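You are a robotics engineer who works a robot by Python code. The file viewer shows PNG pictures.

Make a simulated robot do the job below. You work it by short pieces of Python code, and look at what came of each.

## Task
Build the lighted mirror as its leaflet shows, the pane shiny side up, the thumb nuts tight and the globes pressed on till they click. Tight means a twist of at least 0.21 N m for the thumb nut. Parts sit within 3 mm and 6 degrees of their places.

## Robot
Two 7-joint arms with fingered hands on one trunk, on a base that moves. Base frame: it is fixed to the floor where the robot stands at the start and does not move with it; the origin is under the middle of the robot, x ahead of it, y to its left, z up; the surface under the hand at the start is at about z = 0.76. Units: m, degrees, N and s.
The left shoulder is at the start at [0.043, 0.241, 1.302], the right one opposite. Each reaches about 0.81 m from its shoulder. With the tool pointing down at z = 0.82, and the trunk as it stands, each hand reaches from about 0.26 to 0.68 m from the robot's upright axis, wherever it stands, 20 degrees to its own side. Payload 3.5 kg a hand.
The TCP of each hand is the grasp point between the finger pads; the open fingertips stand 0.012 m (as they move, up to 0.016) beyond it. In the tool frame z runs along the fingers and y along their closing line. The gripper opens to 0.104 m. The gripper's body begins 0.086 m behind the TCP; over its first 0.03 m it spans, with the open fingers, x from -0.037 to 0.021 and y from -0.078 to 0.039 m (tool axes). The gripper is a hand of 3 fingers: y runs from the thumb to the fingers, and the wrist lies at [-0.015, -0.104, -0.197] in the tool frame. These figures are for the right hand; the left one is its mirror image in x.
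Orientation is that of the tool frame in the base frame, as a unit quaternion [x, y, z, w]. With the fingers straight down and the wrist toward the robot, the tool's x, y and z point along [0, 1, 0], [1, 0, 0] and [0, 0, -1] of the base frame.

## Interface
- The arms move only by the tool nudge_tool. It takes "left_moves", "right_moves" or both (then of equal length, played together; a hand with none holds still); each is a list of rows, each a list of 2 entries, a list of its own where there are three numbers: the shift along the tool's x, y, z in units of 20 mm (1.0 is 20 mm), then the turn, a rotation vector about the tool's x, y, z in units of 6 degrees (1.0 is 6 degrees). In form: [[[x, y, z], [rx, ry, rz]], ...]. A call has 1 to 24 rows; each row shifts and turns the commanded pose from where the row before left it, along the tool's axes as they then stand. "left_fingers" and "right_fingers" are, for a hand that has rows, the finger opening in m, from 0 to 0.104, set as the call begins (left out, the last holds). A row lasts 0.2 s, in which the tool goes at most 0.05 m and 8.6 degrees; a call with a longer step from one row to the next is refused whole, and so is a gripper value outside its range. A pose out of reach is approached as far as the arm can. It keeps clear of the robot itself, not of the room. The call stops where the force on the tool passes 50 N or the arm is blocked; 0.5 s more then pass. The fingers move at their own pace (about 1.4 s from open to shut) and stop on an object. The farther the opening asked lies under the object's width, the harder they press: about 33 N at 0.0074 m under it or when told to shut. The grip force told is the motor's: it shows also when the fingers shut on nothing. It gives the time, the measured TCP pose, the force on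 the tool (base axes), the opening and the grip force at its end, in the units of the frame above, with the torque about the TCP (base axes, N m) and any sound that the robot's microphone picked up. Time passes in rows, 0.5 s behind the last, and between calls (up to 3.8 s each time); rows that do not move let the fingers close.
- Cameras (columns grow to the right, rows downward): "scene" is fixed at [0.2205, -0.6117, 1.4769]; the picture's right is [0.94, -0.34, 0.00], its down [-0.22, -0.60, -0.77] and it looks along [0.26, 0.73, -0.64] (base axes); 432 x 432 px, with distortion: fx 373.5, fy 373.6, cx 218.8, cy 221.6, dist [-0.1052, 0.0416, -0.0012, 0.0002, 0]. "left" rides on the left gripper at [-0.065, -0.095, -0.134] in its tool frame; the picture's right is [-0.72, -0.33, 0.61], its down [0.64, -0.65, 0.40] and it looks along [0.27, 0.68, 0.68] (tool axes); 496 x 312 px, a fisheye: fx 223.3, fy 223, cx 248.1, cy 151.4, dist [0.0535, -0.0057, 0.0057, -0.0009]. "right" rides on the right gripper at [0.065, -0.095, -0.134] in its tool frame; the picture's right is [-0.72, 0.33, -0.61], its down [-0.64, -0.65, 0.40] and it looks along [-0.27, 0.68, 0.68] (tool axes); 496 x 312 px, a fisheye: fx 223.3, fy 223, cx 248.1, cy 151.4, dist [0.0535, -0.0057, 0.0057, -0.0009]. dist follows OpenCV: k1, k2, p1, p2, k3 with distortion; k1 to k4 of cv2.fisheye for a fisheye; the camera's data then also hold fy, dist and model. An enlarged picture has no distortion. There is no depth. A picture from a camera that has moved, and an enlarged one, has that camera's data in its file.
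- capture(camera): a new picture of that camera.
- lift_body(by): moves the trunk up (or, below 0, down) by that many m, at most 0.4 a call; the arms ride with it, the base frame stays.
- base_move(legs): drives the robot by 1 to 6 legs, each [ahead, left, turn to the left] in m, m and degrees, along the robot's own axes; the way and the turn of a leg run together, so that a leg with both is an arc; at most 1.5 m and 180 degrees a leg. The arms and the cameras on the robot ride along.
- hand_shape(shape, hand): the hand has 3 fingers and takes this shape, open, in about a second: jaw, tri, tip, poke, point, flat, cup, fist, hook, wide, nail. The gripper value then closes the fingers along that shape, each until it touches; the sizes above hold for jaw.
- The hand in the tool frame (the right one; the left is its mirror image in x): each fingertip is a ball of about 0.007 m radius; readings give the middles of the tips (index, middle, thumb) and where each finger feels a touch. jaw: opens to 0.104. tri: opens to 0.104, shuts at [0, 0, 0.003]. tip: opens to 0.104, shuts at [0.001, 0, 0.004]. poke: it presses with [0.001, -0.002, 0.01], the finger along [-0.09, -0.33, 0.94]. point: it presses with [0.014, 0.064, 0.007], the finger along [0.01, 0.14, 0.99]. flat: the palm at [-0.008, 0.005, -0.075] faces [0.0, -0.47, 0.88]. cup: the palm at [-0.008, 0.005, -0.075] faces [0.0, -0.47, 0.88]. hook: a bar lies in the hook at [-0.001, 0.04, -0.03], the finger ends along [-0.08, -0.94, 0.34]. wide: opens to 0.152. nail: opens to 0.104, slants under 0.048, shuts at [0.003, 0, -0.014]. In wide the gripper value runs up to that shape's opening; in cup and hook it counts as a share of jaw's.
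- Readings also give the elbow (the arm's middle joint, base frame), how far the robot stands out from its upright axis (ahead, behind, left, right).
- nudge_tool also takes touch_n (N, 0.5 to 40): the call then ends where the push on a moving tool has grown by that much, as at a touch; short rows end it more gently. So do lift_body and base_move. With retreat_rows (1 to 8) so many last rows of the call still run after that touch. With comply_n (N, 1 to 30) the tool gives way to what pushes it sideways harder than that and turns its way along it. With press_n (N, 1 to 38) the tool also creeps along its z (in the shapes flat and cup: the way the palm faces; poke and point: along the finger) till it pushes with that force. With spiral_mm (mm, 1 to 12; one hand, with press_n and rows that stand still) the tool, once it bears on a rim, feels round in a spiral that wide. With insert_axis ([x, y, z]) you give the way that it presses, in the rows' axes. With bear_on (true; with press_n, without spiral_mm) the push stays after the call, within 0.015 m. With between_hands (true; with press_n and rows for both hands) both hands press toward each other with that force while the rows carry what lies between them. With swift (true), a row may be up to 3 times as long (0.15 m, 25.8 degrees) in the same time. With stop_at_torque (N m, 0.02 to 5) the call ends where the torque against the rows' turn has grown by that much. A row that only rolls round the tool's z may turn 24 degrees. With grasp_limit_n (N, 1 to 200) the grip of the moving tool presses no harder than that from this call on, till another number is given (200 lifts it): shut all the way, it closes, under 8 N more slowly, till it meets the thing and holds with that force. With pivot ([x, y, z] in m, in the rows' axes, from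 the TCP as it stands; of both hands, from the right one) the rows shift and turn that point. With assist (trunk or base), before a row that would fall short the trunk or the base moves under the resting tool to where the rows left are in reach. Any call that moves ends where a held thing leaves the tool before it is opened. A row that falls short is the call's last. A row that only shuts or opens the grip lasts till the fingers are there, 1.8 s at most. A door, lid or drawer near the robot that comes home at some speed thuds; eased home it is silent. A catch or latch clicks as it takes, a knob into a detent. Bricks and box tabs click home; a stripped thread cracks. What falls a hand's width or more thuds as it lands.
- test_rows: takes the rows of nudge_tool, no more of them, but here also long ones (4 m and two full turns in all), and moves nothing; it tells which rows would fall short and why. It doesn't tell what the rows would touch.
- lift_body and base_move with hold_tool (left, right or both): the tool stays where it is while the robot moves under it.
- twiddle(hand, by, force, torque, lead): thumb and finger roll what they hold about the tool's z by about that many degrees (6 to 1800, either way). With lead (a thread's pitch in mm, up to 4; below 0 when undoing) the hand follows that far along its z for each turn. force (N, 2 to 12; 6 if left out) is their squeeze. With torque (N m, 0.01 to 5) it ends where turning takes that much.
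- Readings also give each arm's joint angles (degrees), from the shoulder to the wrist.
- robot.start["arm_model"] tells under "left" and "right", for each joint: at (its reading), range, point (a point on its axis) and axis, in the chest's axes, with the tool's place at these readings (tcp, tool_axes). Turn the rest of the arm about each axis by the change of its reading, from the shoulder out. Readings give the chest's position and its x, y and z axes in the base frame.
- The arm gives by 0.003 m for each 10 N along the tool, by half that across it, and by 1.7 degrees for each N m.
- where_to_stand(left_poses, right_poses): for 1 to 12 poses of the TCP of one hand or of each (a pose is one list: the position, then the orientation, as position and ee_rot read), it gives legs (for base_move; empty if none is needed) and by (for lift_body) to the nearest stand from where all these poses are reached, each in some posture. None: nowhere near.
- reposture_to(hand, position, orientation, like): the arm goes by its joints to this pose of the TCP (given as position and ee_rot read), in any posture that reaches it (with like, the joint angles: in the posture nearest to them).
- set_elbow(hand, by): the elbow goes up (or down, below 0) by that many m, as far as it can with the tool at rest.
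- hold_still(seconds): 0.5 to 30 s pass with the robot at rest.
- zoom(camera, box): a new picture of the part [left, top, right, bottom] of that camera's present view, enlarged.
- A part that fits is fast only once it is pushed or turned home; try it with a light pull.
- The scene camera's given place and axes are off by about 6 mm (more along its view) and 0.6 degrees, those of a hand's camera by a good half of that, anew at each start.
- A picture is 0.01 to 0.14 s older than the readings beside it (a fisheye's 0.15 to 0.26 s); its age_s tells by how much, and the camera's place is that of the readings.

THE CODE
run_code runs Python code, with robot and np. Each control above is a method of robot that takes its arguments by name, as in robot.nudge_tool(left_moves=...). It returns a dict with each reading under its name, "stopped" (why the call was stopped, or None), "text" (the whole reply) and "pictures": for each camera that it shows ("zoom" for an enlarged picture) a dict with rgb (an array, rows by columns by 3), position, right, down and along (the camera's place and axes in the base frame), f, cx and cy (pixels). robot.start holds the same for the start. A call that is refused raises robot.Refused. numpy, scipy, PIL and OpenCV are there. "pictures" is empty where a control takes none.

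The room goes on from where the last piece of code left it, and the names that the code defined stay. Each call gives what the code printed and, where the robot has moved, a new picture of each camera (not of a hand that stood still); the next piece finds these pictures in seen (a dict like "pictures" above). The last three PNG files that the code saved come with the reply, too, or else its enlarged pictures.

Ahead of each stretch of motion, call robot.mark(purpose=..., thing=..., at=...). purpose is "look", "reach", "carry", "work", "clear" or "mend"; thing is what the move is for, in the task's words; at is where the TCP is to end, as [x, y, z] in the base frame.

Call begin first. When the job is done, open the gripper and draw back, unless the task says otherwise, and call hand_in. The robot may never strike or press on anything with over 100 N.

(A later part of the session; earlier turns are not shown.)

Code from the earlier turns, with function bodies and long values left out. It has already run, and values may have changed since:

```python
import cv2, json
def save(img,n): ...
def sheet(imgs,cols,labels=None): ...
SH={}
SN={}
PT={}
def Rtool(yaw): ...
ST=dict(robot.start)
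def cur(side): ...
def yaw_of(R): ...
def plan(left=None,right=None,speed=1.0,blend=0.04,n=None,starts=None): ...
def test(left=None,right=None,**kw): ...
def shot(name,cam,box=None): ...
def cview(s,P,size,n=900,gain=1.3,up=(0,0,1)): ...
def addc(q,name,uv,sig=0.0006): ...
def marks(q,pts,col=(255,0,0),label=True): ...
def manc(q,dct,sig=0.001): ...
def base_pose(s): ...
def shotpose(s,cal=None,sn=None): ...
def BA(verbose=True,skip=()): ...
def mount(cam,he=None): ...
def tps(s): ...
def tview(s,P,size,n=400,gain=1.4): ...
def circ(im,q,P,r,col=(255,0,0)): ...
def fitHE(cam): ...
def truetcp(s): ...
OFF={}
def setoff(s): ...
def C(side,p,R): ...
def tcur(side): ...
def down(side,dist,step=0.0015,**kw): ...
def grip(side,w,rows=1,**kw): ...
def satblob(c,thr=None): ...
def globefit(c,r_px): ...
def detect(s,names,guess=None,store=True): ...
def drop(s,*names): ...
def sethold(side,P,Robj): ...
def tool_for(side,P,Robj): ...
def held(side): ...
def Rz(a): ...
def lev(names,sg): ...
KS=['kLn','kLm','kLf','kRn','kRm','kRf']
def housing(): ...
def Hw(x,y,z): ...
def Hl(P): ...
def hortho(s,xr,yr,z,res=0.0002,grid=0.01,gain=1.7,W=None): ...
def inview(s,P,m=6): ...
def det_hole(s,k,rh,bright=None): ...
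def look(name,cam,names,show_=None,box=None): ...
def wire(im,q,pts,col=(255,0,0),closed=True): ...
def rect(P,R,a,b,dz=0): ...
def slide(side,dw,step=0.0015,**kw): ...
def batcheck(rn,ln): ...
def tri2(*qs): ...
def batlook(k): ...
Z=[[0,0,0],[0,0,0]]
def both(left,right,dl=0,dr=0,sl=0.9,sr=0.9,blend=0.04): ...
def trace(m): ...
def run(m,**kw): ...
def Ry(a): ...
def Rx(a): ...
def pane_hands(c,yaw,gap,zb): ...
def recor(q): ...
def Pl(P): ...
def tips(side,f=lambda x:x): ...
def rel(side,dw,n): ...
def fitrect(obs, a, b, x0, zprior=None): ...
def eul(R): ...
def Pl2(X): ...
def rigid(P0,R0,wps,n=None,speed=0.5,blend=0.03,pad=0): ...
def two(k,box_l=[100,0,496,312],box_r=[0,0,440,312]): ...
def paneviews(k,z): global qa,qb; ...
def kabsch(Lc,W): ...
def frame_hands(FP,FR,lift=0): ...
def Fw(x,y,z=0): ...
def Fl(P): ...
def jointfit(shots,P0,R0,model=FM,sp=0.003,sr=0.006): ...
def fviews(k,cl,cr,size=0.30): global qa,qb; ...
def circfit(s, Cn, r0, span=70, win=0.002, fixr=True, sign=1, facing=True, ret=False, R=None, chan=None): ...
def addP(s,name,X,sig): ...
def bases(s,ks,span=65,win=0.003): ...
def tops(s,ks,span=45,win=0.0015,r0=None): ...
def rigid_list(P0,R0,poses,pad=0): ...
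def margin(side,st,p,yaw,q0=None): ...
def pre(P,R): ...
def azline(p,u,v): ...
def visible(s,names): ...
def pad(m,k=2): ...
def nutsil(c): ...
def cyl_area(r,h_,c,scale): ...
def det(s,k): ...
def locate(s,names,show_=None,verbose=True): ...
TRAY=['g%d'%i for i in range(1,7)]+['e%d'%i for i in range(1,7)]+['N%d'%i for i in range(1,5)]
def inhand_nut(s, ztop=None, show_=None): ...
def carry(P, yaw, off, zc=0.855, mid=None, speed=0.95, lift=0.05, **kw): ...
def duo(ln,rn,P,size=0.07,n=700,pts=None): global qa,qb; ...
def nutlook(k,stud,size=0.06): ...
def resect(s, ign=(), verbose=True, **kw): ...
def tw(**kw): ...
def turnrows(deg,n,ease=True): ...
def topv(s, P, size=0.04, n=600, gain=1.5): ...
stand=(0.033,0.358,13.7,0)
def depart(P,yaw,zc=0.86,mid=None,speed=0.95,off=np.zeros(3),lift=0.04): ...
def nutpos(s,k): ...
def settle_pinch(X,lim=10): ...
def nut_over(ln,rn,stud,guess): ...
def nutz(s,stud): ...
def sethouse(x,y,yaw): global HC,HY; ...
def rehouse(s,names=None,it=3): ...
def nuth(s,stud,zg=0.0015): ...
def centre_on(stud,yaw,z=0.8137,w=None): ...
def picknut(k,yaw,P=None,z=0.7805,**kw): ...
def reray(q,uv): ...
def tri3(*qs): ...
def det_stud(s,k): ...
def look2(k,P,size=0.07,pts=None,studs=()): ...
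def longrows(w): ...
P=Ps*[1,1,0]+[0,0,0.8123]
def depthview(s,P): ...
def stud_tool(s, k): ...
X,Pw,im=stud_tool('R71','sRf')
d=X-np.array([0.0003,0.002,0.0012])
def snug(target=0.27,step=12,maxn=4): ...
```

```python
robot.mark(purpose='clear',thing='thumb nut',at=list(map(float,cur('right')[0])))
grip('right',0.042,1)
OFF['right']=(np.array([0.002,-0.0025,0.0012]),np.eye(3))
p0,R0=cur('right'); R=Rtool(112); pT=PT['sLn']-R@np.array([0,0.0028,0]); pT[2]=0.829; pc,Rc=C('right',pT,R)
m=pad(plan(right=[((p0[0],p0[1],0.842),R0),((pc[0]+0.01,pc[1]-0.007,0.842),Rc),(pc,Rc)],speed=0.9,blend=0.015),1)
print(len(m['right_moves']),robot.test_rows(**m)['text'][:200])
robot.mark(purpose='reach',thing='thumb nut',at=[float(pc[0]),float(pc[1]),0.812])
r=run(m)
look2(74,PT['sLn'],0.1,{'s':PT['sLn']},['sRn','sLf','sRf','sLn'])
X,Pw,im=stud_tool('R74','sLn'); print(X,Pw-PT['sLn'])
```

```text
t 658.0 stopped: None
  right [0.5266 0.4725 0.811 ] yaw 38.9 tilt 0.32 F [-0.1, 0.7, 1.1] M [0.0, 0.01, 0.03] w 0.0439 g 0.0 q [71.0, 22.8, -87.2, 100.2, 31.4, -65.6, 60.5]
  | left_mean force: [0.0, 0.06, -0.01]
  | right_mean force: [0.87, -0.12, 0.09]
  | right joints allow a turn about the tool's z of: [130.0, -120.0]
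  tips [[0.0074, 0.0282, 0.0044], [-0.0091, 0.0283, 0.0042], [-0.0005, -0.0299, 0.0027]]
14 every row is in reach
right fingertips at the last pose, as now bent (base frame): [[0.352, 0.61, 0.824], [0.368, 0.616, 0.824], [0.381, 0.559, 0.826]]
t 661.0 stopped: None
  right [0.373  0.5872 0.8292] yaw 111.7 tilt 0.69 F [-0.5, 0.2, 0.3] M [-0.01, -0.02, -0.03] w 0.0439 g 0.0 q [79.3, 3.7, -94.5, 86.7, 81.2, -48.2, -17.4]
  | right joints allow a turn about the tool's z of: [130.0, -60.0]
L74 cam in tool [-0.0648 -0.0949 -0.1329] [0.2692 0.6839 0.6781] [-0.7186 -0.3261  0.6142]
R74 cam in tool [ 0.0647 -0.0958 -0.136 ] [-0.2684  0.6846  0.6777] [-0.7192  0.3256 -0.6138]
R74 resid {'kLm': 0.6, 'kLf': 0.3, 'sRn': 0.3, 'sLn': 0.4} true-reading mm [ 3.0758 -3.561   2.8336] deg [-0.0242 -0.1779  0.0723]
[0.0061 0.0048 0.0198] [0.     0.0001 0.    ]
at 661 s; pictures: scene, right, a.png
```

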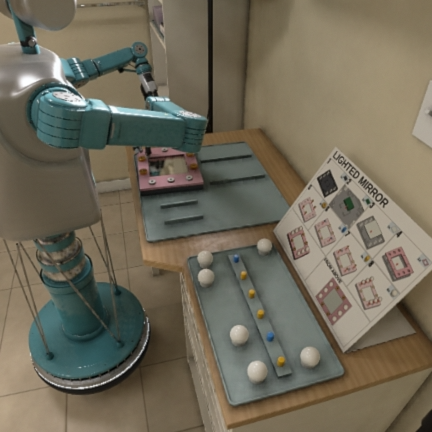

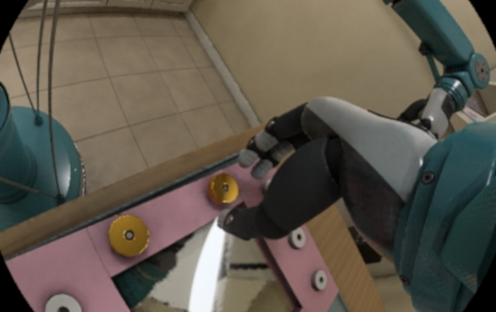

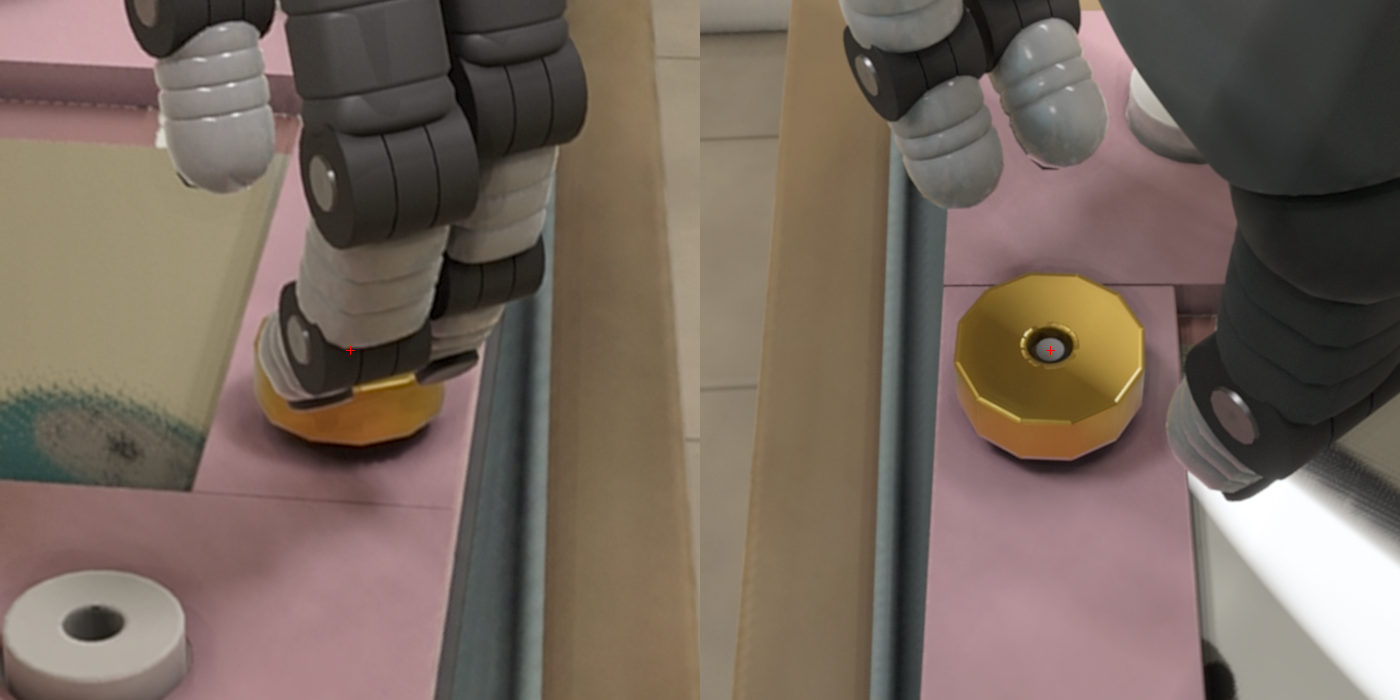

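```python
p,R=tcur('right'); d=X-np.array([0.0003,0.0025,0.0014])
p0,R0=cur('right'); dw=R@d
robot.mark(purpose='work',thing='thumb nut',at=list(map(float,p0+dw)))
r=run(pad(plan(right=[(p0+dw*[1,1,0.25],R0),(p0+dw,R0)],n=5,blend=0.005),1))
shot('R75','right',[0,0,400,312]); locate('R75',KS,verbose=False)
for st in ['sRn','sLn']:
    c,uv,im=det_stud('R75',st); 
    if uv is not None: addc(c,st,uv,0.001)
resect('R75')
X,Pw,im=stud_tool('R75','sLn'); print(X)
d=X-np.array([0.0003,0.002,0.0012])
if np.abs(d).max()<0.0035:
    r=run({'right_moves':[[list(map(float,d/0.02)),[0,0,0]],Z,Z,Z,Z,Z]},right_fingers=0.0,grasp_limit_n=22); print(ST['right_fingertips'])
    if ST['right_gripper_force']>10 and ST['right_grip_width']>0.012:
        r=run({'right_moves':turnrows(80,20,ease=False)},stop_at_torque=0.18); print(ST['right_fingertips'])
shot('R76','right',[0,0,400,312]); locate('R76',KS)
P=PT['sLn']*[1,1,0]+[0,0,0.8123]
save(sheet([topv(s,P,n=500) for s in ['R75','R76']],2),'a.png')
```

```text
t 662.2 stopped: None
  right [0.3642 0.5884 0.8124] yaw 111.8 tilt 0.47 F [-0.9, 0.1, -0.1] M [0.0, -0.03, -0.01] w 0.044 g 0.0 q [77.2, 3.1, -95.7, 85.9, 79.1, -46.6, -17.1]
  | right joints allow a turn about the tool's z of: [130.0, -60.0]
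R75 cam in tool [ 0.0644 -0.0973 -0.1363] [-0.2714  0.6831  0.6781] [-0.719   0.3244 -0.6146]
R75 resid {'kLm': 0.5, 'kLf': 0.2, 'sRn': 0.2, 'sLn': 0.6} true-reading mm [ 3.381  -2.9415 -0.3081] deg [-0.1028 -0.2633 -0.174 ]
[-0.0011 -0.0003 -0.0001]
t 663.9 stopped: None
  right [0.3659 0.5863 0.8108] yaw 111.8 tilt 0.47 F [0.2, 0.7, -0.4] M [0.03, 0.02, 0.0] w 0.0199 g 19.4 q [77.2, 3.5, -95.6, 86.1, 79.2, -46.7, -17.3]
  | left_mean force: [-0.01, 0.1, 0.27]
  | right_mean force: [-0.23, 0.17, 0.06]
  | right_touch: [[0.0083, 0.0132, 0.0033], [-0.006, 0.0124, 0.0041], [0.0013, -0.0124, 0.0019]]
  | right joints allow a turn about the tool's z of: [130.0, -60.0]
[[0.0096, 0.015, 0.003], [-0.0098, 0.0148, 0.0026], [-0.0006, -0.015, 0.0021]]
t 668.2 stopped: None
  right [0.3648 0.5866 0.8106] yaw 31.7 tilt 0.16 F [-2.1, -0.8, -0.1] M [0.0, 0.02, 0.01] w 0.0145 g 15.6 q [61.7, -5.3, -91.1, 97.8, 17.0, -91.6, 80.6]
  | right_touch: [[0.0085, 0.0124, 0.0034], [-0.0081, 0.0098, 0.0031], [0.0007, -0.0116, 0.0027]]
  | right joints allow a turn about the tool's z of: [50.0, -140.0]
[[0.0086, 0.0119, 0.0029], [-0.0091, 0.0114, 0.0029], [-0.0006, -0.0143, 0.0027]]
R76 cam in tool [ 0.0621 -0.0943 -0.1374] [-0.2679  0.6851  0.6774] [-0.7197  0.3251 -0.6134]
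R76 resid {'kLn': 0.2, 'kRm': 0.5, 'kRf': 0.5} true-reading mm [ 1.6154 -1.9868  1.3453] deg [-0.1502  0.1331 -0.1602]
at 687 s; pictures: scene, right, a.png
```

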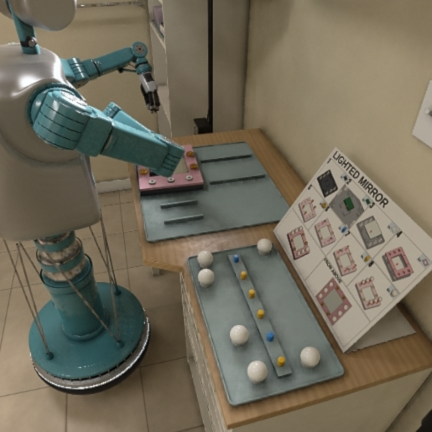

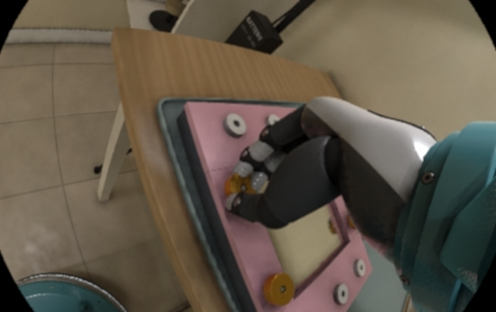

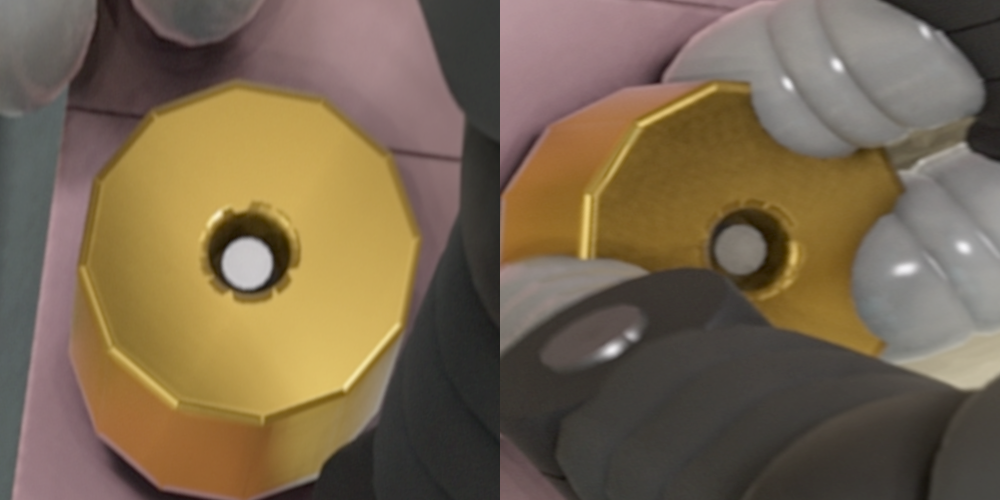

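```python
grip('right',0.038,1)
r=run({'right_moves':turnrows(-80,6)+[Z]})
def relook(s,stud,others=('sRn','sLf','sRf','sLn')):
    shot(s,'right',[0,0,400,312]); locate(s,KS,verbose=False)
    for st in others:
        if inview(s,PT[st]):
            c,uv,im=det_stud(s,st)
            if uv is not None: addc(c,st,uv,0.001)
    resect(s)
    return stud_tool(s,stud)[0]
X=relook('R77','sLn'); print(X)
d=X-np.array([0.0003,0.0015,0.0008])
if np.abs(d).max()<0.0035:
    r=run({'right_moves':[[list(map(float,d/0.02)),[0,0,0]],Z,Z,Z,Z,Z]},right_fingers=0.0,grasp_limit_n=22); print(ST['right_fingertips'])
    if ST['right_gripper_force']>10 and ST['right_grip_width']>0.012:
        r=run({'right_moves':turnrows(54,18,ease=False)},stop_at_torque=0.18); print(ST['right_fingertips'])
shot('R78','right',[0,0,400,312]); locate('R78',KS)
save(sheet([topv(s,P,n=500) for s in ['R77','R78']],2),'a.png')
```

```text
t 692.9 stopped: None
  right [0.3664 0.5852 0.8106] yaw 31.6 tilt 0.11 F [1.0, 0.3, -0.4] M [-0.02, 0.03, 0.01] w 0.0379 g 0.1 q [61.7, -5.3, -91.1, 97.8, 16.9, -91.6, 80.6]
  | left_mean force: [-0.08, -0.05, 0.17]
  | right_mean force: [-0.35, 0.07, 0.23]
  | right joints allow a turn about the tool's z of: [50.0, -140.0]
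  tips [[0.0091, 0.0263, 0.0041], [-0.0089, 0.0263, 0.0039], [-0.0001, -0.0269, 0.0029]]
t 694.7 stopped: None
  right [0.3667 0.5859 0.8107] yaw 111.6 tilt 0.23 F [-0.9, 0.0, 1.0] M [0.02, 0.0, 0.02] w 0.0379 g 0.0 q [79.2, 3.4, -98.0, 86.4, 80.6, -44.4, -16.4]
  | right joints allow a turn about the tool's z of: [130.0, -60.0]
R77 cam in tool [ 0.0666 -0.0956 -0.1373] [-0.2685  0.6838  0.6785] [-0.7193  0.3262 -0.6134]
R77 resid {'kLm': 0.5, 'kLf': 0.3, 'sRn': 0.2, 'sLn': 0.5} true-reading mm [ 1.3734 -1.9706  1.1486] deg [-0.1318 -0.1638 -0.1757]
[-0.0012  0.0013 -0.0004]
t 696.4 stopped: None
  right [0.3682 0.5864 0.8112] yaw 111.6 tilt 0.23 F [1.3, 0.1, 0.0] M [0.01, -0.02, 0.0] w 0.0187 g 16.0 q [79.1, 3.5, -97.8, 86.1, 81.0, -44.5, -17.0]
  | left_mean force: [0.07, 0.18, -0.25]
  | right_mean force: [0.24, 0.38, 0.3]
  | right_touch: [[0.0072, 0.0137, 0.004], [-0.0075, 0.0094, 0.0046], [0.0014, -0.0123, 0.0016]]
  | right joints allow a turn about the tool's z of: [130.0, -60.0]
[[0.0096, 0.0167, 0.0045], [-0.0091, 0.0136, 0.0042], [0.0, -0.0161, 0.0009]]
t 700.7 stopped: None
  right [0.3666 0.5856 0.8127] yaw 57.7 tilt 0.23 F [0.6, -4.0, -0.1] M [0.01, -0.03, 0.1] w 0.0155 g 21.8 q [69.4, 1.9, -94.5, 101.0, 28.4, -71.0, 61.7]
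  | right_touch: [[0.0089, 0.0118, 0.0035], [-0.0074, 0.0098, 0.0044], [-0.0007, -0.0131, 0.0032]]
  | right joints allow a turn about the tool's z of: [70.0, -120.0]
[[0.009, 0.0155, 0.0045], [-0.0091, 0.0136, 0.0042], [-0.0017, -0.0167, 0.0035]]
R78 cam in tool [ 0.0629 -0.0948 -0.1349] [-0.2681  0.6822  0.6802] [-0.7189  0.3283 -0.6127]
no landmarks
no landmarks
no landmarks
at 701 s; pictures: scene, right, a.png
```

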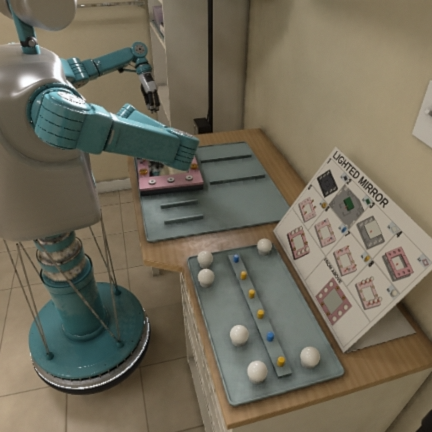

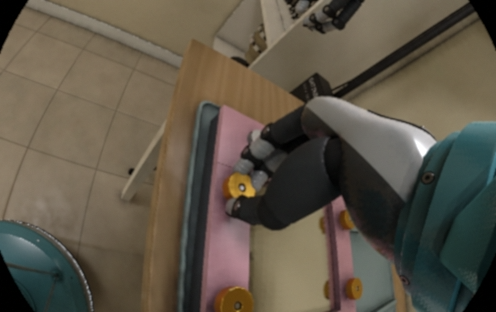

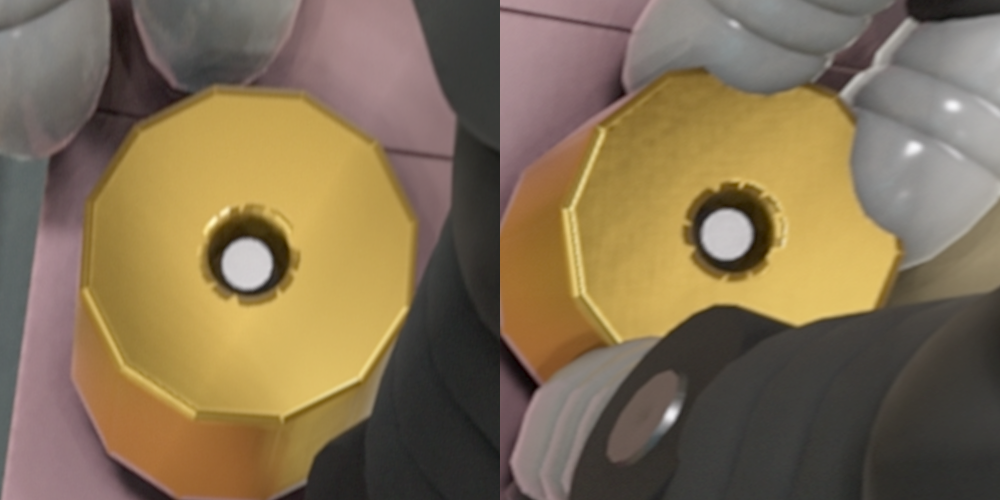

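```python
snug(maxn=2)
shot('R79','right',[0,0,400,312]); SN['R79']=SN['R77'].copy()
save(sheet([topv(s,P,n=500) for s in ['R78','R79']],2),'a.png')
```

```text
t 703.0 stopped: None
  right [0.3661 0.5855 0.8127] yaw 34.1 tilt 0.00 F [0.1, -4.6, 0.5] M [-0.03, -0.02, 0.22] w 0.0155 g 21.9 q [64.6, -4.6, -93.2, 98.5, 19.6, -89.2, 81.1]
  | right_touch: [[0.0075, 0.0117, 0.0035], [-0.0083, 0.0097, 0.0041], [-0.0009, -0.0129, 0.0031]]
  | right joints allow a turn about the tool's z of: [50.0, -140.0]
24.0 [[0.0081, 0.0147, 0.0028], [-0.0091, 0.0136, 0.0042], [-0.0017, -0.0167, 0.0035]]
t 704.5 stopped: None
  right [0.3657 0.5848 0.8131] yaw 25.0 tilt 0.36 F [-0.3, -2.6, 0.1] M [-0.02, 0.0, 0.29] w 0.0155 g 22.0 q [62.6, -7.6, -92.1, 95.9, 17.4, -95.8, 86.9]
  | right_touch: [[0.0074, 0.0122, 0.0029], [-0.007, 0.0101, 0.0043], [0.0004, -0.0127, 0.0029]]
  | right joints allow a turn about the tool's z of: [40.0, -150.0]
9.100000000000005 [[0.0075, 0.0157, 0.0028], [-0.0091, 0.0136, 0.0042], [-0.0011, -0.0173, 0.0026]]
R79 cam in tool [ 0.0627 -0.0934 -0.1358] [-0.2674  0.6845  0.6782] [-0.7192  0.3267 -0.6132]
at 705 s; pictures: scene, right, a.png
```

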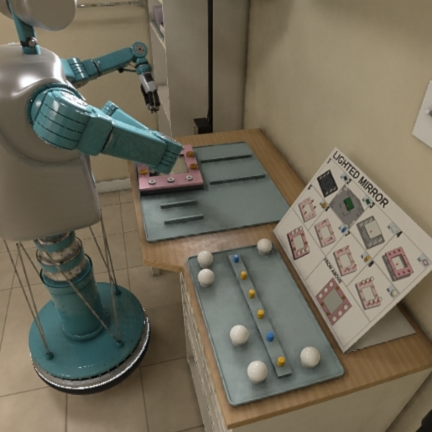

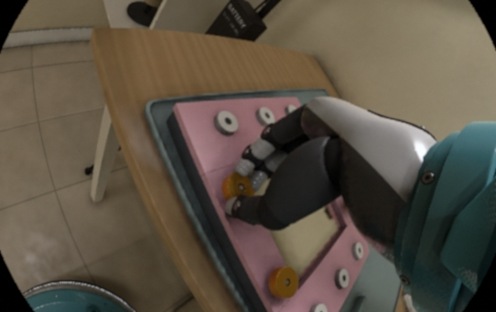

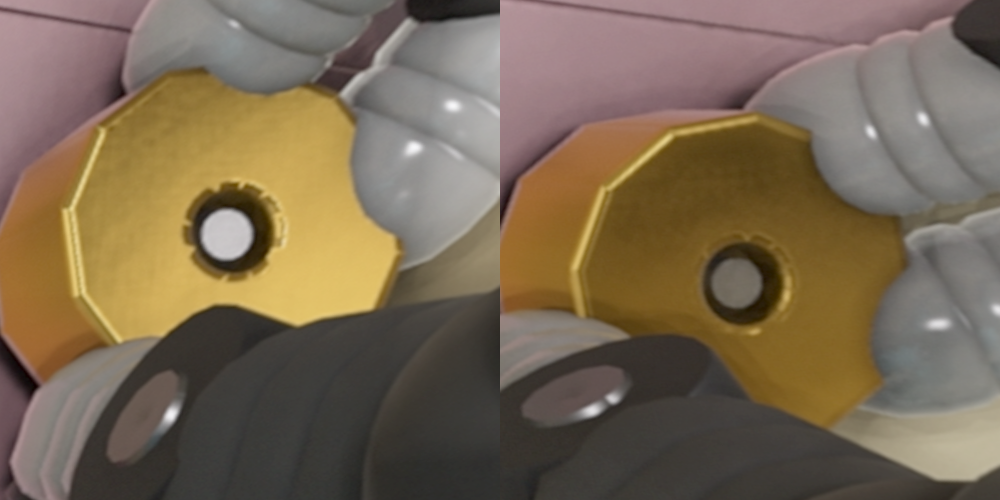

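```python
print([k for k in SH])
ims=[]
for s,P_ in (('R59',[0.69,-0.2,0.85]),('R37',[0.70,-0.12,0.86])):
    ims.append(cview(s,np.array(P_),0.3,780)['rgb'])
save(sheet(ims,2),'a.png')
z=robot.zoom(camera='scene',box=[330,170,432,290])['pictures']['zoom']['rgb']; save(cv2.resize(z,None,fx=2,fy=2,interpolation=cv2.INTER_CUBIC),'b.png')
```

```text
['S0', 'R0', 'L0', 'R1', 'L1', 'S1', 'R2', 'R3', 'L3', 'R4', 'L4', 'R5', 'L5', 'R6', 'L6', 'L7', 'R7', 'L8', 'R8', 'L9', 'R9', 'L10', 'R10', 'R11', 'L11', 'L12', 'R12', 'L13', 'R13', 'L14', 'R14', 'L15', 'R15', 'L16', 'R16', 'L17', 'R17', 'L18', 'R18', 'L19', 'R19', 'L20', 'R20', 'R21', 'L21', 'R22', 'L22', 'R23', 'L23', 'R24', 'L24', 'R25', 'L25', 'L26', 'R26', 'R27', 'R28', 'L29', 'R29', 'L30', 'R30', 'L31', 'R31', 'L32', 'R32', 'S32', 'L33', 'R33', 'L34', 'R34', 'L35', 'L36', 'R36', 'R37', 'L37', 'R38', 'R39', 'R40', 'L41', 'R41', 'L42', 'R42', 'L43', 'R43', 'L44', 'R44', 'L45', 'R45', 'L46', 'R46', 'R47', 'L47', 'L48', 'R48', 'R49', 'R50', 'R51', 'L51', 'R52', 'R53', 'L54', 'R54', 'L55', 'R55', 'L56', 'R56', 'L57', 'R57', 'L58', 'R58', 'R59', 'R60', 'R61', 'L62', 'R62', 'L63', 'R63', 'L64', 'R64', 'L65', 'R65', 'L66', 'R66', 'R67', 'R68', 'R69', 'R70', 'L71', 'R71', 'R72', 'R73', 'L74', 'R74', 'R75', 'R76', 'R77', 'R78', 'R79']
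at 705 s; pictures: a.png, b.png
```

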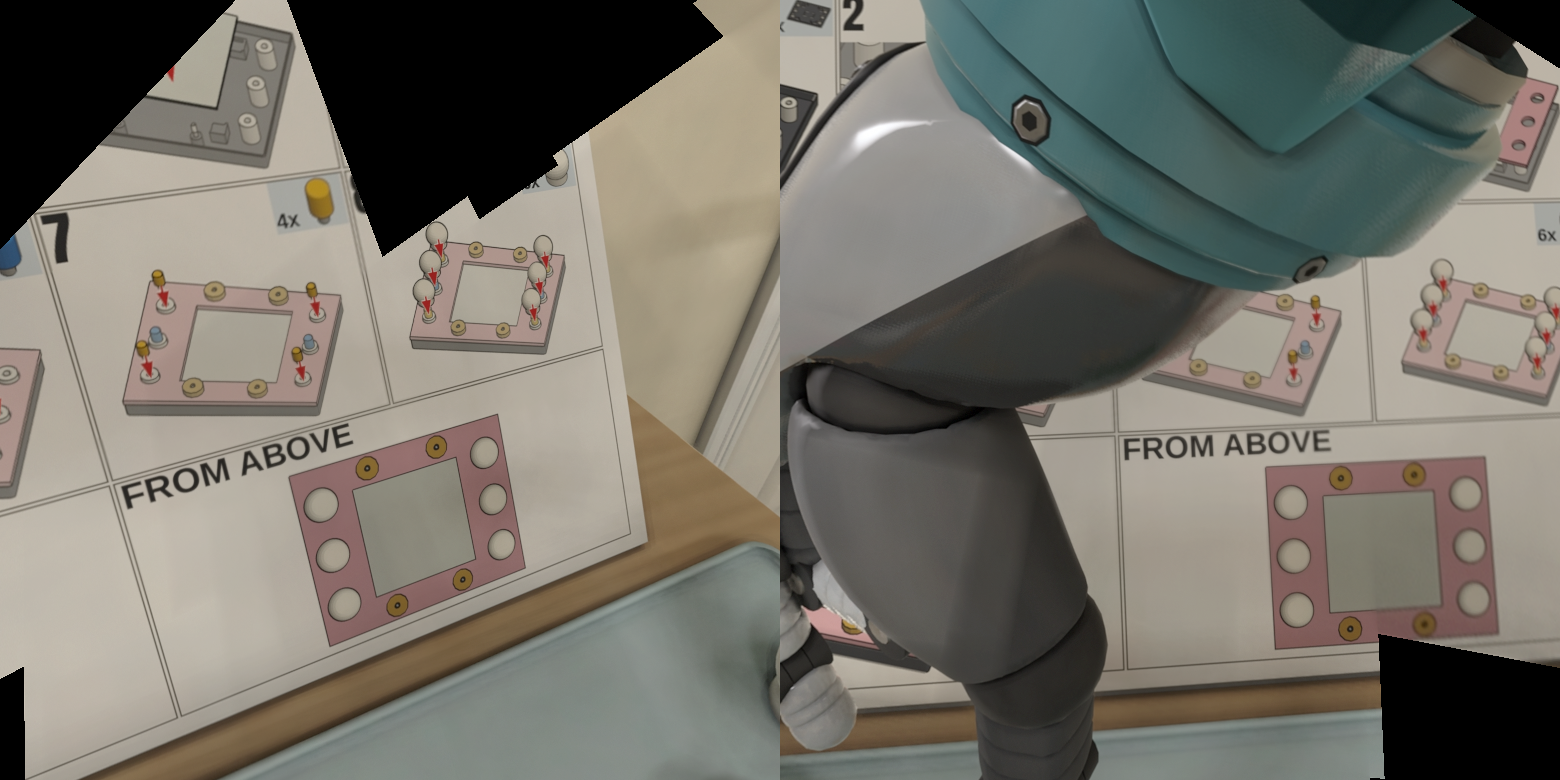

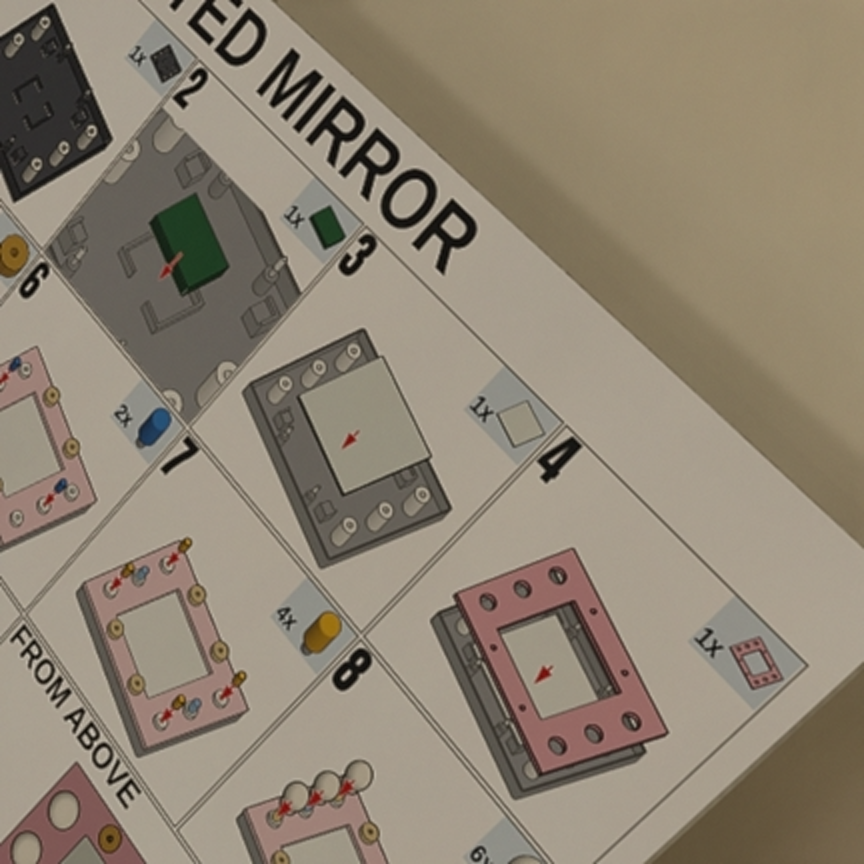

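```python
for s in KS:
    print(s,np.round(PT[s],3),[(y,round(float(margin('right',stand,PT[s]+[0,0,0.017],y)[2]))) for y in range(10,110,15)])
for s in ['e1','e2','e3','e4','e5','e6']:
    print(s,np.round(PT[s],4),[(y,round(float(margin('right',stand,PT[s]+[0,0,0.007],y)[2]))) for y in range(-55,80,15)])
robot.mark(purpose='clear',thing='thumb nut',at=list(map(float,cur('right')[0])))
grip('right',0.04,1)
def offat(yaw):
    return (np.array([0.0024,0.0013,0.001])+Rtool(yaw)@np.array([0.0012,-0.0028,0]),np.eye(3))
OFF['right']=offat(45)
LAMP=np.array([0,0.003,0])
m,pc=depart(PT['e1']*[1,1,0]+[0,0,0.84],45,mid=(0.45,0.26,40),off=LAMP,zc=0.862)
print(len(m['right_moves']),robot.test_rows(**m)['text'][:200])
robot.mark(purpose='reach',thing='blue lamp',at=[float(pc[0]),float(pc[1]),0.793])
r=run(m)
shot('R80','right'); locate('R80',TRAY,'a.png')
p,R=tcur('right'); print(R.T@(PT['e1']-p))
```

```text
kLn [0.402 0.643 0.805] [(10, 0), (25, 5), (40, 10), (55, 13), (70, 16), (85, 17), (100, 16)]
kLm [0.463 0.635 0.805] [(10, 4), (25, 9), (40, 11), (55, 14), (70, 17), (85, 17), (100, 16)]
kLf [0.525 0.626 0.805] [(10, 5), (25, 11), (40, 15), (55, 13), (70, 16), (85, 16), (100, 10)]
kRn [0.373 0.431 0.805] [(10, 6), (25, 14), (40, 13), (55, 13), (70, 15), (85, 19), (100, 24)]
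kRm [0.435 0.423 0.805] [(10, 12), (25, 18), (40, 19), (55, 21), (70, 24), (85, 29), (100, 35)]
kRf [0.496 0.414 0.805] [(10, 15), (25, 24), (40, 28), (55, 30), (70, 35), (85, 39), (100, 39)]
e1 [0.5094 0.0249 0.7855] [(-55, 17), (-40, 18), (-25, 18), (-10, 19), (5, 22), (20, 27), (35, 32), (50, 22), (65, 31)]
e2 [ 0.5046 -0.037   0.7855] [(-55, 20), (-40, 22), (-25, 22), (-10, 25), (5, 29), (20, 34), (35, 35), (50, 22), (65, 33)]
e3 [ 0.4997 -0.0987  0.7855] [(-55, 28), (-40, 28), (-25, 29), (-10, 33), (5, 38), (20, 42), (35, 34), (50, 28), (65, 23)]
e4 [ 0.4948 -0.1603  0.7855] [(-55, 35), (-40, 36), (-25, 39), (-10, 43), (5, 40), (20, 45), (35, 27), (50, 19), (65, 14)]
e5 [ 0.4899 -0.2219  0.7855] [(-55, 40), (-40, 46), (-25, 48), (-10, 47), (5, 47), (20, 40), (35, 24), (50, 21), (65, 0)]
e6 [ 0.485  -0.2839  0.7855] [(-55, 46), (-40, 50), (-25, 51), (-10, 46), (5, 35), (20, 21), (35, -10), (50, -14), (65, -14)]
t 706.5 stopped: None
  right [0.367  0.5845 0.8128] yaw 24.6 tilt 0.26 F [0.0, -0.4, -0.4] M [-0.04, 0.01, -0.03] w 0.0413 g 0.0 q [62.5, -7.8, -91.9, 95.7, 17.3, -96.1, 87.1]
  | left_mean force: [-0.22, -0.08, 0.01]
  | right_mean force: [-0.14, -0.51, -0.66]
  | right joints allow a turn about the tool's z of: [40.0, -150.0]
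  tips [[0.0077, 0.0273, 0.0037], [-0.0091, 0.0267, 0.0044], [0.0003, -0.028, 0.003]]
18 every row is in reach
right fingertips at the last pose, as now bent (base frame): [[0.52, 0.048, 0.835], [0.532, 0.036, 0.834], [0.487, 0.004, 0.836]]
t 710.2 stopped: None
  right [0.5094 0.0204 0.8406] yaw 44.7 tilt 0.32 F [-0.1, -0.5, -0.4] M [0.01, -0.01, 0.0] w 0.0413 g 0.0 q [66.1, 99.0, -88.4, 111.9, 105.6, -25.3, -33.7]
  | left_mean force: [-0.62, 0.07, 0.05]
  | right_mean force: [-0.04, -0.09, -0.05]
  | right joints allow a turn about the tool's z of: [0.0, -170.0]
R80 cam in tool [ 0.0659 -0.0935 -0.1365] [-0.2707  0.6842  0.6772] [-0.7182  0.3249 -0.6153]
R80 resid {'g2': 0.3, 'g3': 0.5, 'e1': 0.2, 'e2': 0.2} true-reading mm [0.3304 1.5279 0.4539] deg [-0.1411  0.0855  0.0461]
[0.0021 0.0019 0.0556]
at 710 s; pictures: scene, right, a.png
```

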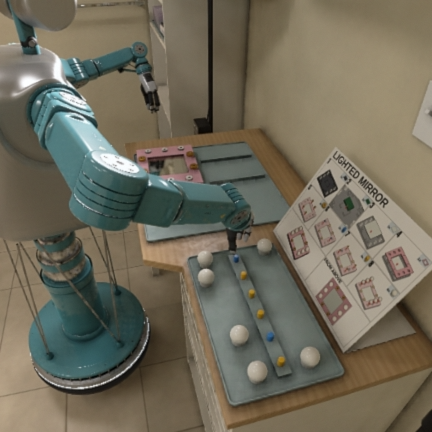

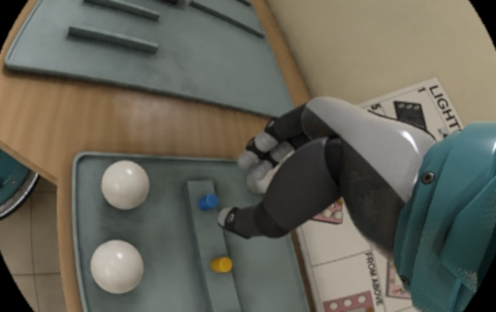

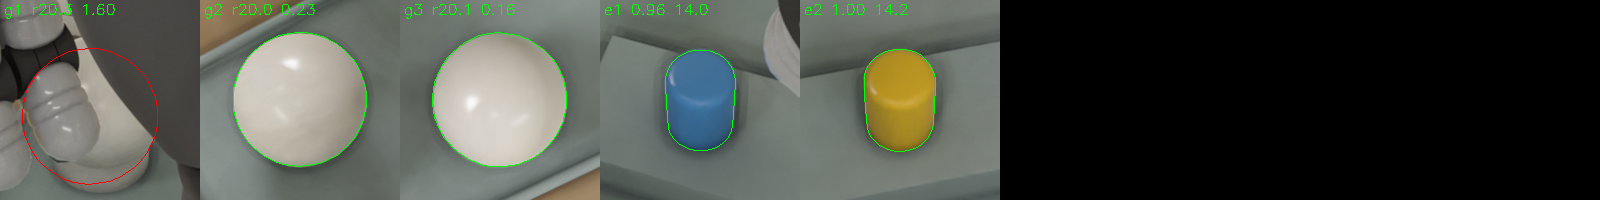

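```python
LAMP=np.array([0.0,0.003,0.0072])
def down_to(Pw,off,w=None,speed=0.5,pre=0.025,**kw):
    # tool-frame offset off is to land on the world point Pw; the tool's true orientation is made upright
    p,R=tcur('right'); Rg=Rtool(yaw_of(R)); pT=np.array(Pw)-Rg@off; pc,Rc=C('right',pT,Rg)
    p0,R0=cur('right')
    wp=[((pc[0],pc[1],min(pc[2]+pre,(p0[2]+pc[2])/2)),Rc),(pc,Rc)]
    m=pad(plan(right=wp,speed=speed,blend=0.012),1)
    if w is not None: kw['right_fingers']=w
    return run(m,**kw)
r=down_to(PT['e1'],LAMP,0.028)
shot('R81','right',[0,0,400,312]); locate('R81',TRAY,'b.png')
p,R=tcur('right'); X=R.T@(PT['e1']-p); print(X)
save(marks(cview('R81',PT['e1'],0.07,600),{'e':PT['e1']},label=False),'a.png')
```

```text
t 711.5 stopped: None
  right [0.5049 0.0243 0.79  ] yaw 45.0 tilt 0.41 F [0.3, -0.9, -0.3] M [-0.01, 0.03, -0.01] w 0.0247 g 0.1 q [61.9, 94.0, -92.8, 107.9, 105.0, -17.1, -36.3]
  | right joints allow a turn about the tool's z of: [0.0, 0.0]
R81 cam in tool [ 0.0625 -0.0948 -0.1382] [-0.27    0.6831  0.6786] [-0.7183  0.3264 -0.6144]
R81 resid {'g2': 0.1, 'g3': 0.1, 'e2': 0.0} true-reading mm [ 0.7582 -1.1646  0.9621] deg [-0.1696  0.1653 -0.1182]
[-0.0014  0.0039  0.0054]
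at 711 s; pictures: scene, right, b.png, a.png
```

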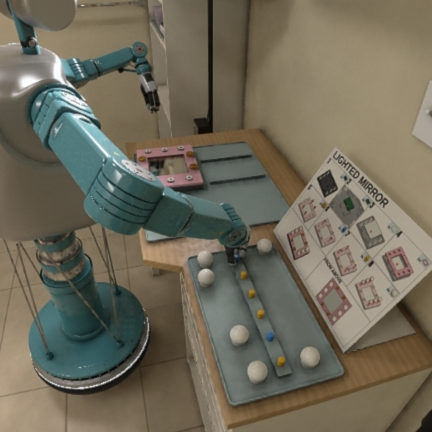

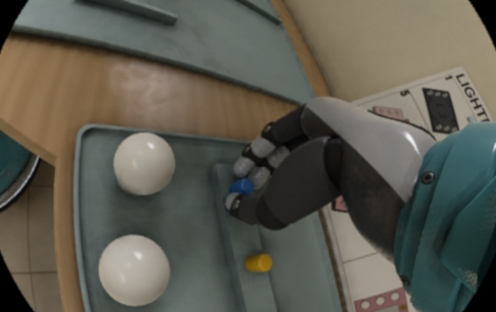

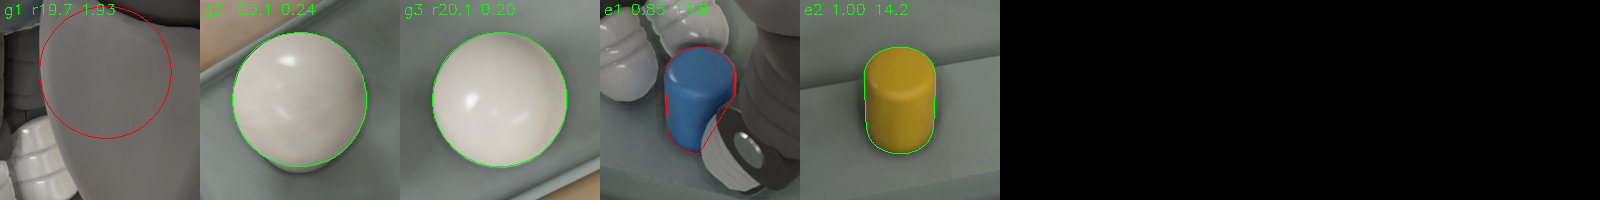

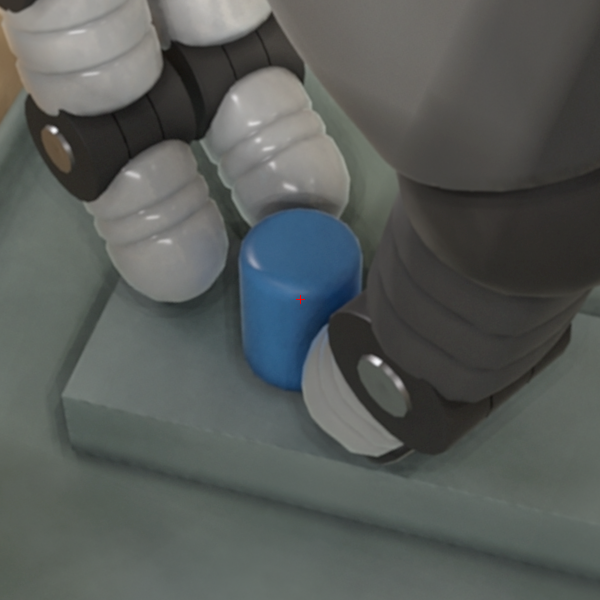

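```python
d=X-LAMP
r=run({'right_moves':[[list(map(float,d/0.02)),[0,0,0]],Z,Z,Z,Z]},right_fingers=0.0,grasp_limit_n=12); print(ST['right_fingertips'])
shot('R82','right',[0,0,400,312]); locate('R82',TRAY)
p,R=tcur('right'); X=R.T@(PT['e1']-p); print(X)
save(marks(cview('R82',PT['e1'],0.05,600),{'e':PT['e1'],'t':PT['e1']+[0,0,0.0083]},label=False),'a.png')
```

```text
t 713.0 stopped: None
  right [0.506  0.0245 0.7918] yaw 44.7 tilt 0.41 F [-0.7, 1.3, 0.3] M [0.01, 0.01, 0.02] w 0.0069 g 11.8 q [62.0, 94.0, -92.5, 107.9, 104.6, -17.4, -35.8]
  | left_mean force: [0.06, -0.2, 0.22]
  | right_mean force: [-0.01, -0.18, 0.2]
  | right_touch: [[0.0046, 0.0061, 0.0044], [-0.006, 0.006, 0.0033], [-0.0005, -0.0052, 0.0032]]
  | right joints allow a turn about the tool's z of: [0.0, 0.0]
[[0.009, 0.0093, 0.0041], [-0.0088, 0.0091, 0.0029], [0.0001, -0.0103, 0.003]]
R82 cam in tool [ 0.0628 -0.0949 -0.1365] [-0.2674  0.6844  0.6783] [-0.7186  0.3273 -0.6136]
R82 resid {'g2': 0.2, 'g3': 0.1, 'e2': 0.1} true-reading mm [ 0.8861 -1.0107  0.8512] deg [-0.1234  0.1128  0.1078]
[-0.0007  0.0028  0.0071]
at 713 s; pictures: scene, right, a.png
```

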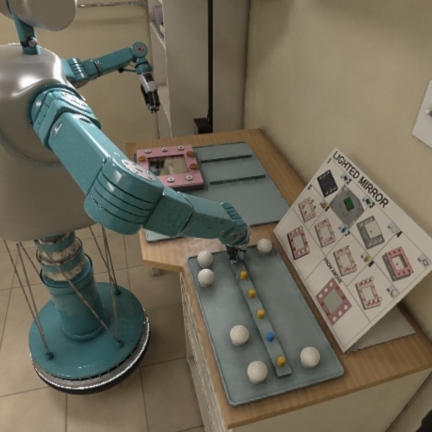

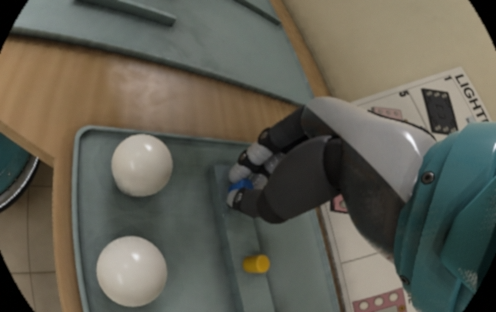

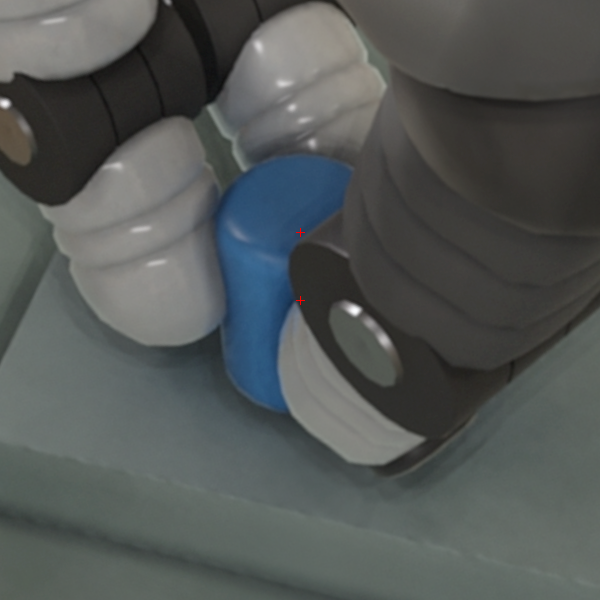

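```python
robot.mark(purpose='carry',thing='blue lamp',at=list(map(float,PT['kLm']+[0,0,0.016])))
r=run({'right_moves':[[[0,0,-v/0.02],[0,0,0]] for v in (0.003,0.006,0.009,0.009,0.005)]+[Z]})
TRAY.remove('e1')
shot('R83','right',[0,0,400,312]); locate('R83',TRAY)
p,R=tcur('right'); Pl=p+R@X
z=robot.zoom(camera='scene',box=[215,225,260,270])['pictures']['zoom']['rgb']
save(sheet([marks(cview('R83',Pl,0.06,600),{'e':Pl,'t':Pl+[0,0,0.0083]},label=False),cv2.resize(z,(600,600))],2),'a.png')
```

```text
t 714.4 stopped: None
  right [0.5061 0.0229 0.8228] yaw 44.7 tilt 0.41 F [0.4, -0.5, 1.0] M [-0.05, 0.0, -0.01] w 0.0064 g 12.0 q [63.4, 97.7, -89.2, 111.4, 103.4, -21.9, -33.0]
  | right_touch: [[0.0047, 0.0058, 0.0045], [-0.0063, 0.0059, 0.0046], [0.0001, -0.005, 0.0032]]
  | right joints allow a turn about the tool's z of: [0.0, -170.0]
R83 cam in tool [ 0.0638 -0.0963 -0.1365] [-0.2678  0.6835  0.6791] [-0.7186  0.3278 -0.6133]
R83 resid {'g2': 0.3, 'g3': 0.3, 'e2': 0.0} true-reading mm [ 0.1223 -0.3239  0.2185] deg [-0.1248  0.1723  0.1219]
at 714 s; pictures: scene, right, a.png
```

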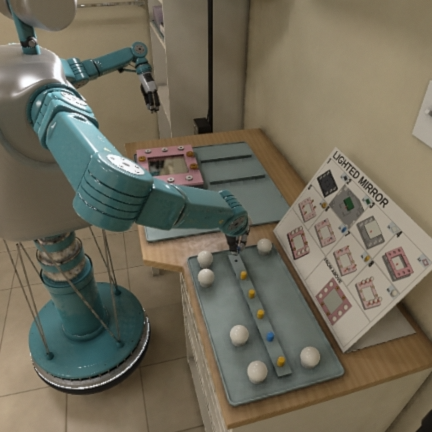

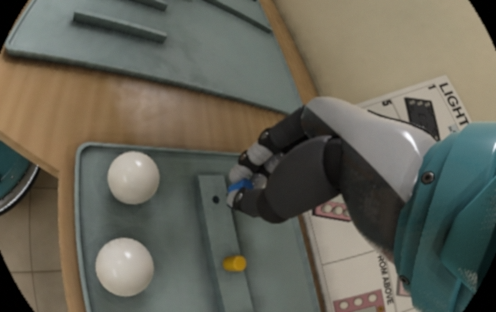

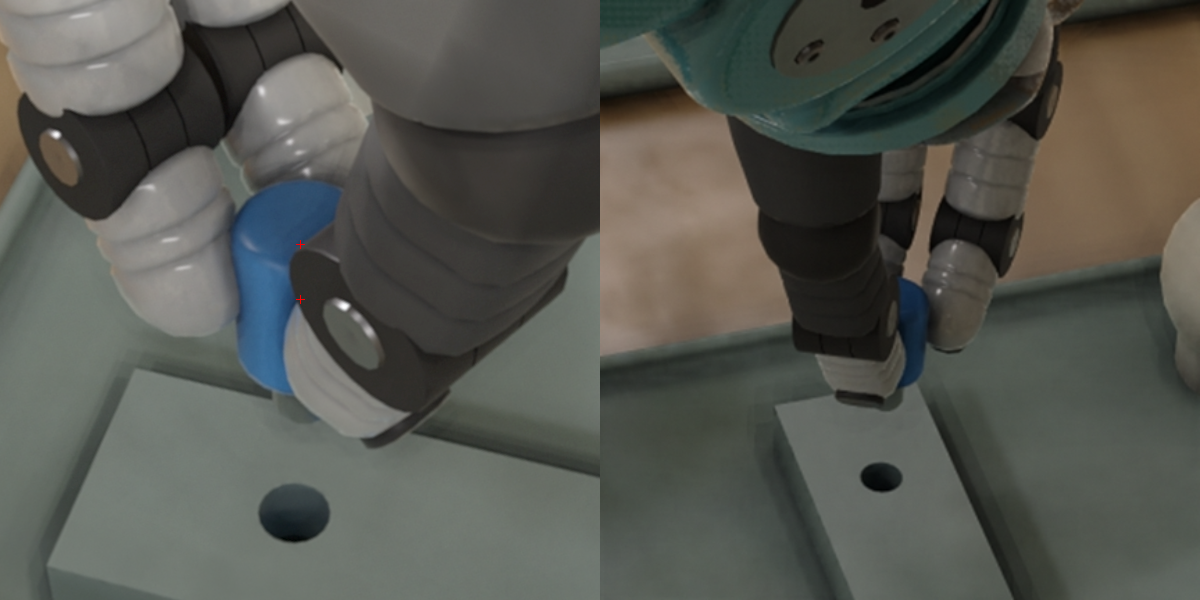

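```python
XL=X.copy(); OFF['right']=(np.array([0.001,-0.0005,0.001]),np.eye(3))
m=carry(PT['kLm']+[0,0,0.029],45,XL,zc=0.868,mid=(0.48,0.26,45),lift=0.03)
print(len(m['right_moves']),robot.test_rows(**m)['text'][:200])
r=run(m)
look2(84,PT['kLm']+[0,0,0.014],0.07,{'s':PT['kLm'],'h':PT['kLm']+[0,0,0.029]},['sRn','sLf','sRf','sLn'])
p,R=tcur('right'); print(p+R@XL-PT['kLm'])
```

```text
19 every row is in reach
right fingertips at the last pose, as now bent (base frame): [[0.458, 0.646, 0.84], [0.471, 0.635, 0.84], [0.45, 0.627, 0.842]]
t 718.3 stopped: None
  right [0.4566 0.6338 0.8429] yaw 45.2 tilt 0.32 F [-0.1, -1.0, 0.5] M [0.01, -0.02, 0.0] w 0.0062 g 12.0 q [74.7, -6.3, -88.3, 79.5, 34.2, -68.9, 60.2]
  | left_mean force: [-0.29, 0.03, -0.7]
  | right_mean force: [0.43, -0.27, -0.51]
  | right_touch: [[0.0049, 0.0065, 0.0039], [-0.0049, 0.0073, 0.0043], [-0.0001, -0.0049, 0.0039]]
  | right joints allow a turn about the tool's z of: [40.0, -80.0]
L84 cam in tool [-0.0648 -0.095  -0.1329] [0.2694 0.6841 0.6778] [-0.7184 -0.326   0.6145]
R84 cam in tool [ 0.0628 -0.0943 -0.1353] [-0.2681  0.6835  0.6789] [-0.7178  0.3283 -0.614 ]
R84 resid {'kLn': 0.0, 'sLf': 0.1, 'sLn': 0.1} true-reading mm [ 1.5889 -1.6618 -0.5301] deg [-0.1761  0.1982 -0.0485]
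[-0.0026 -0.0012  0.0298]
at 718 s; pictures: scene, right, a.png
```

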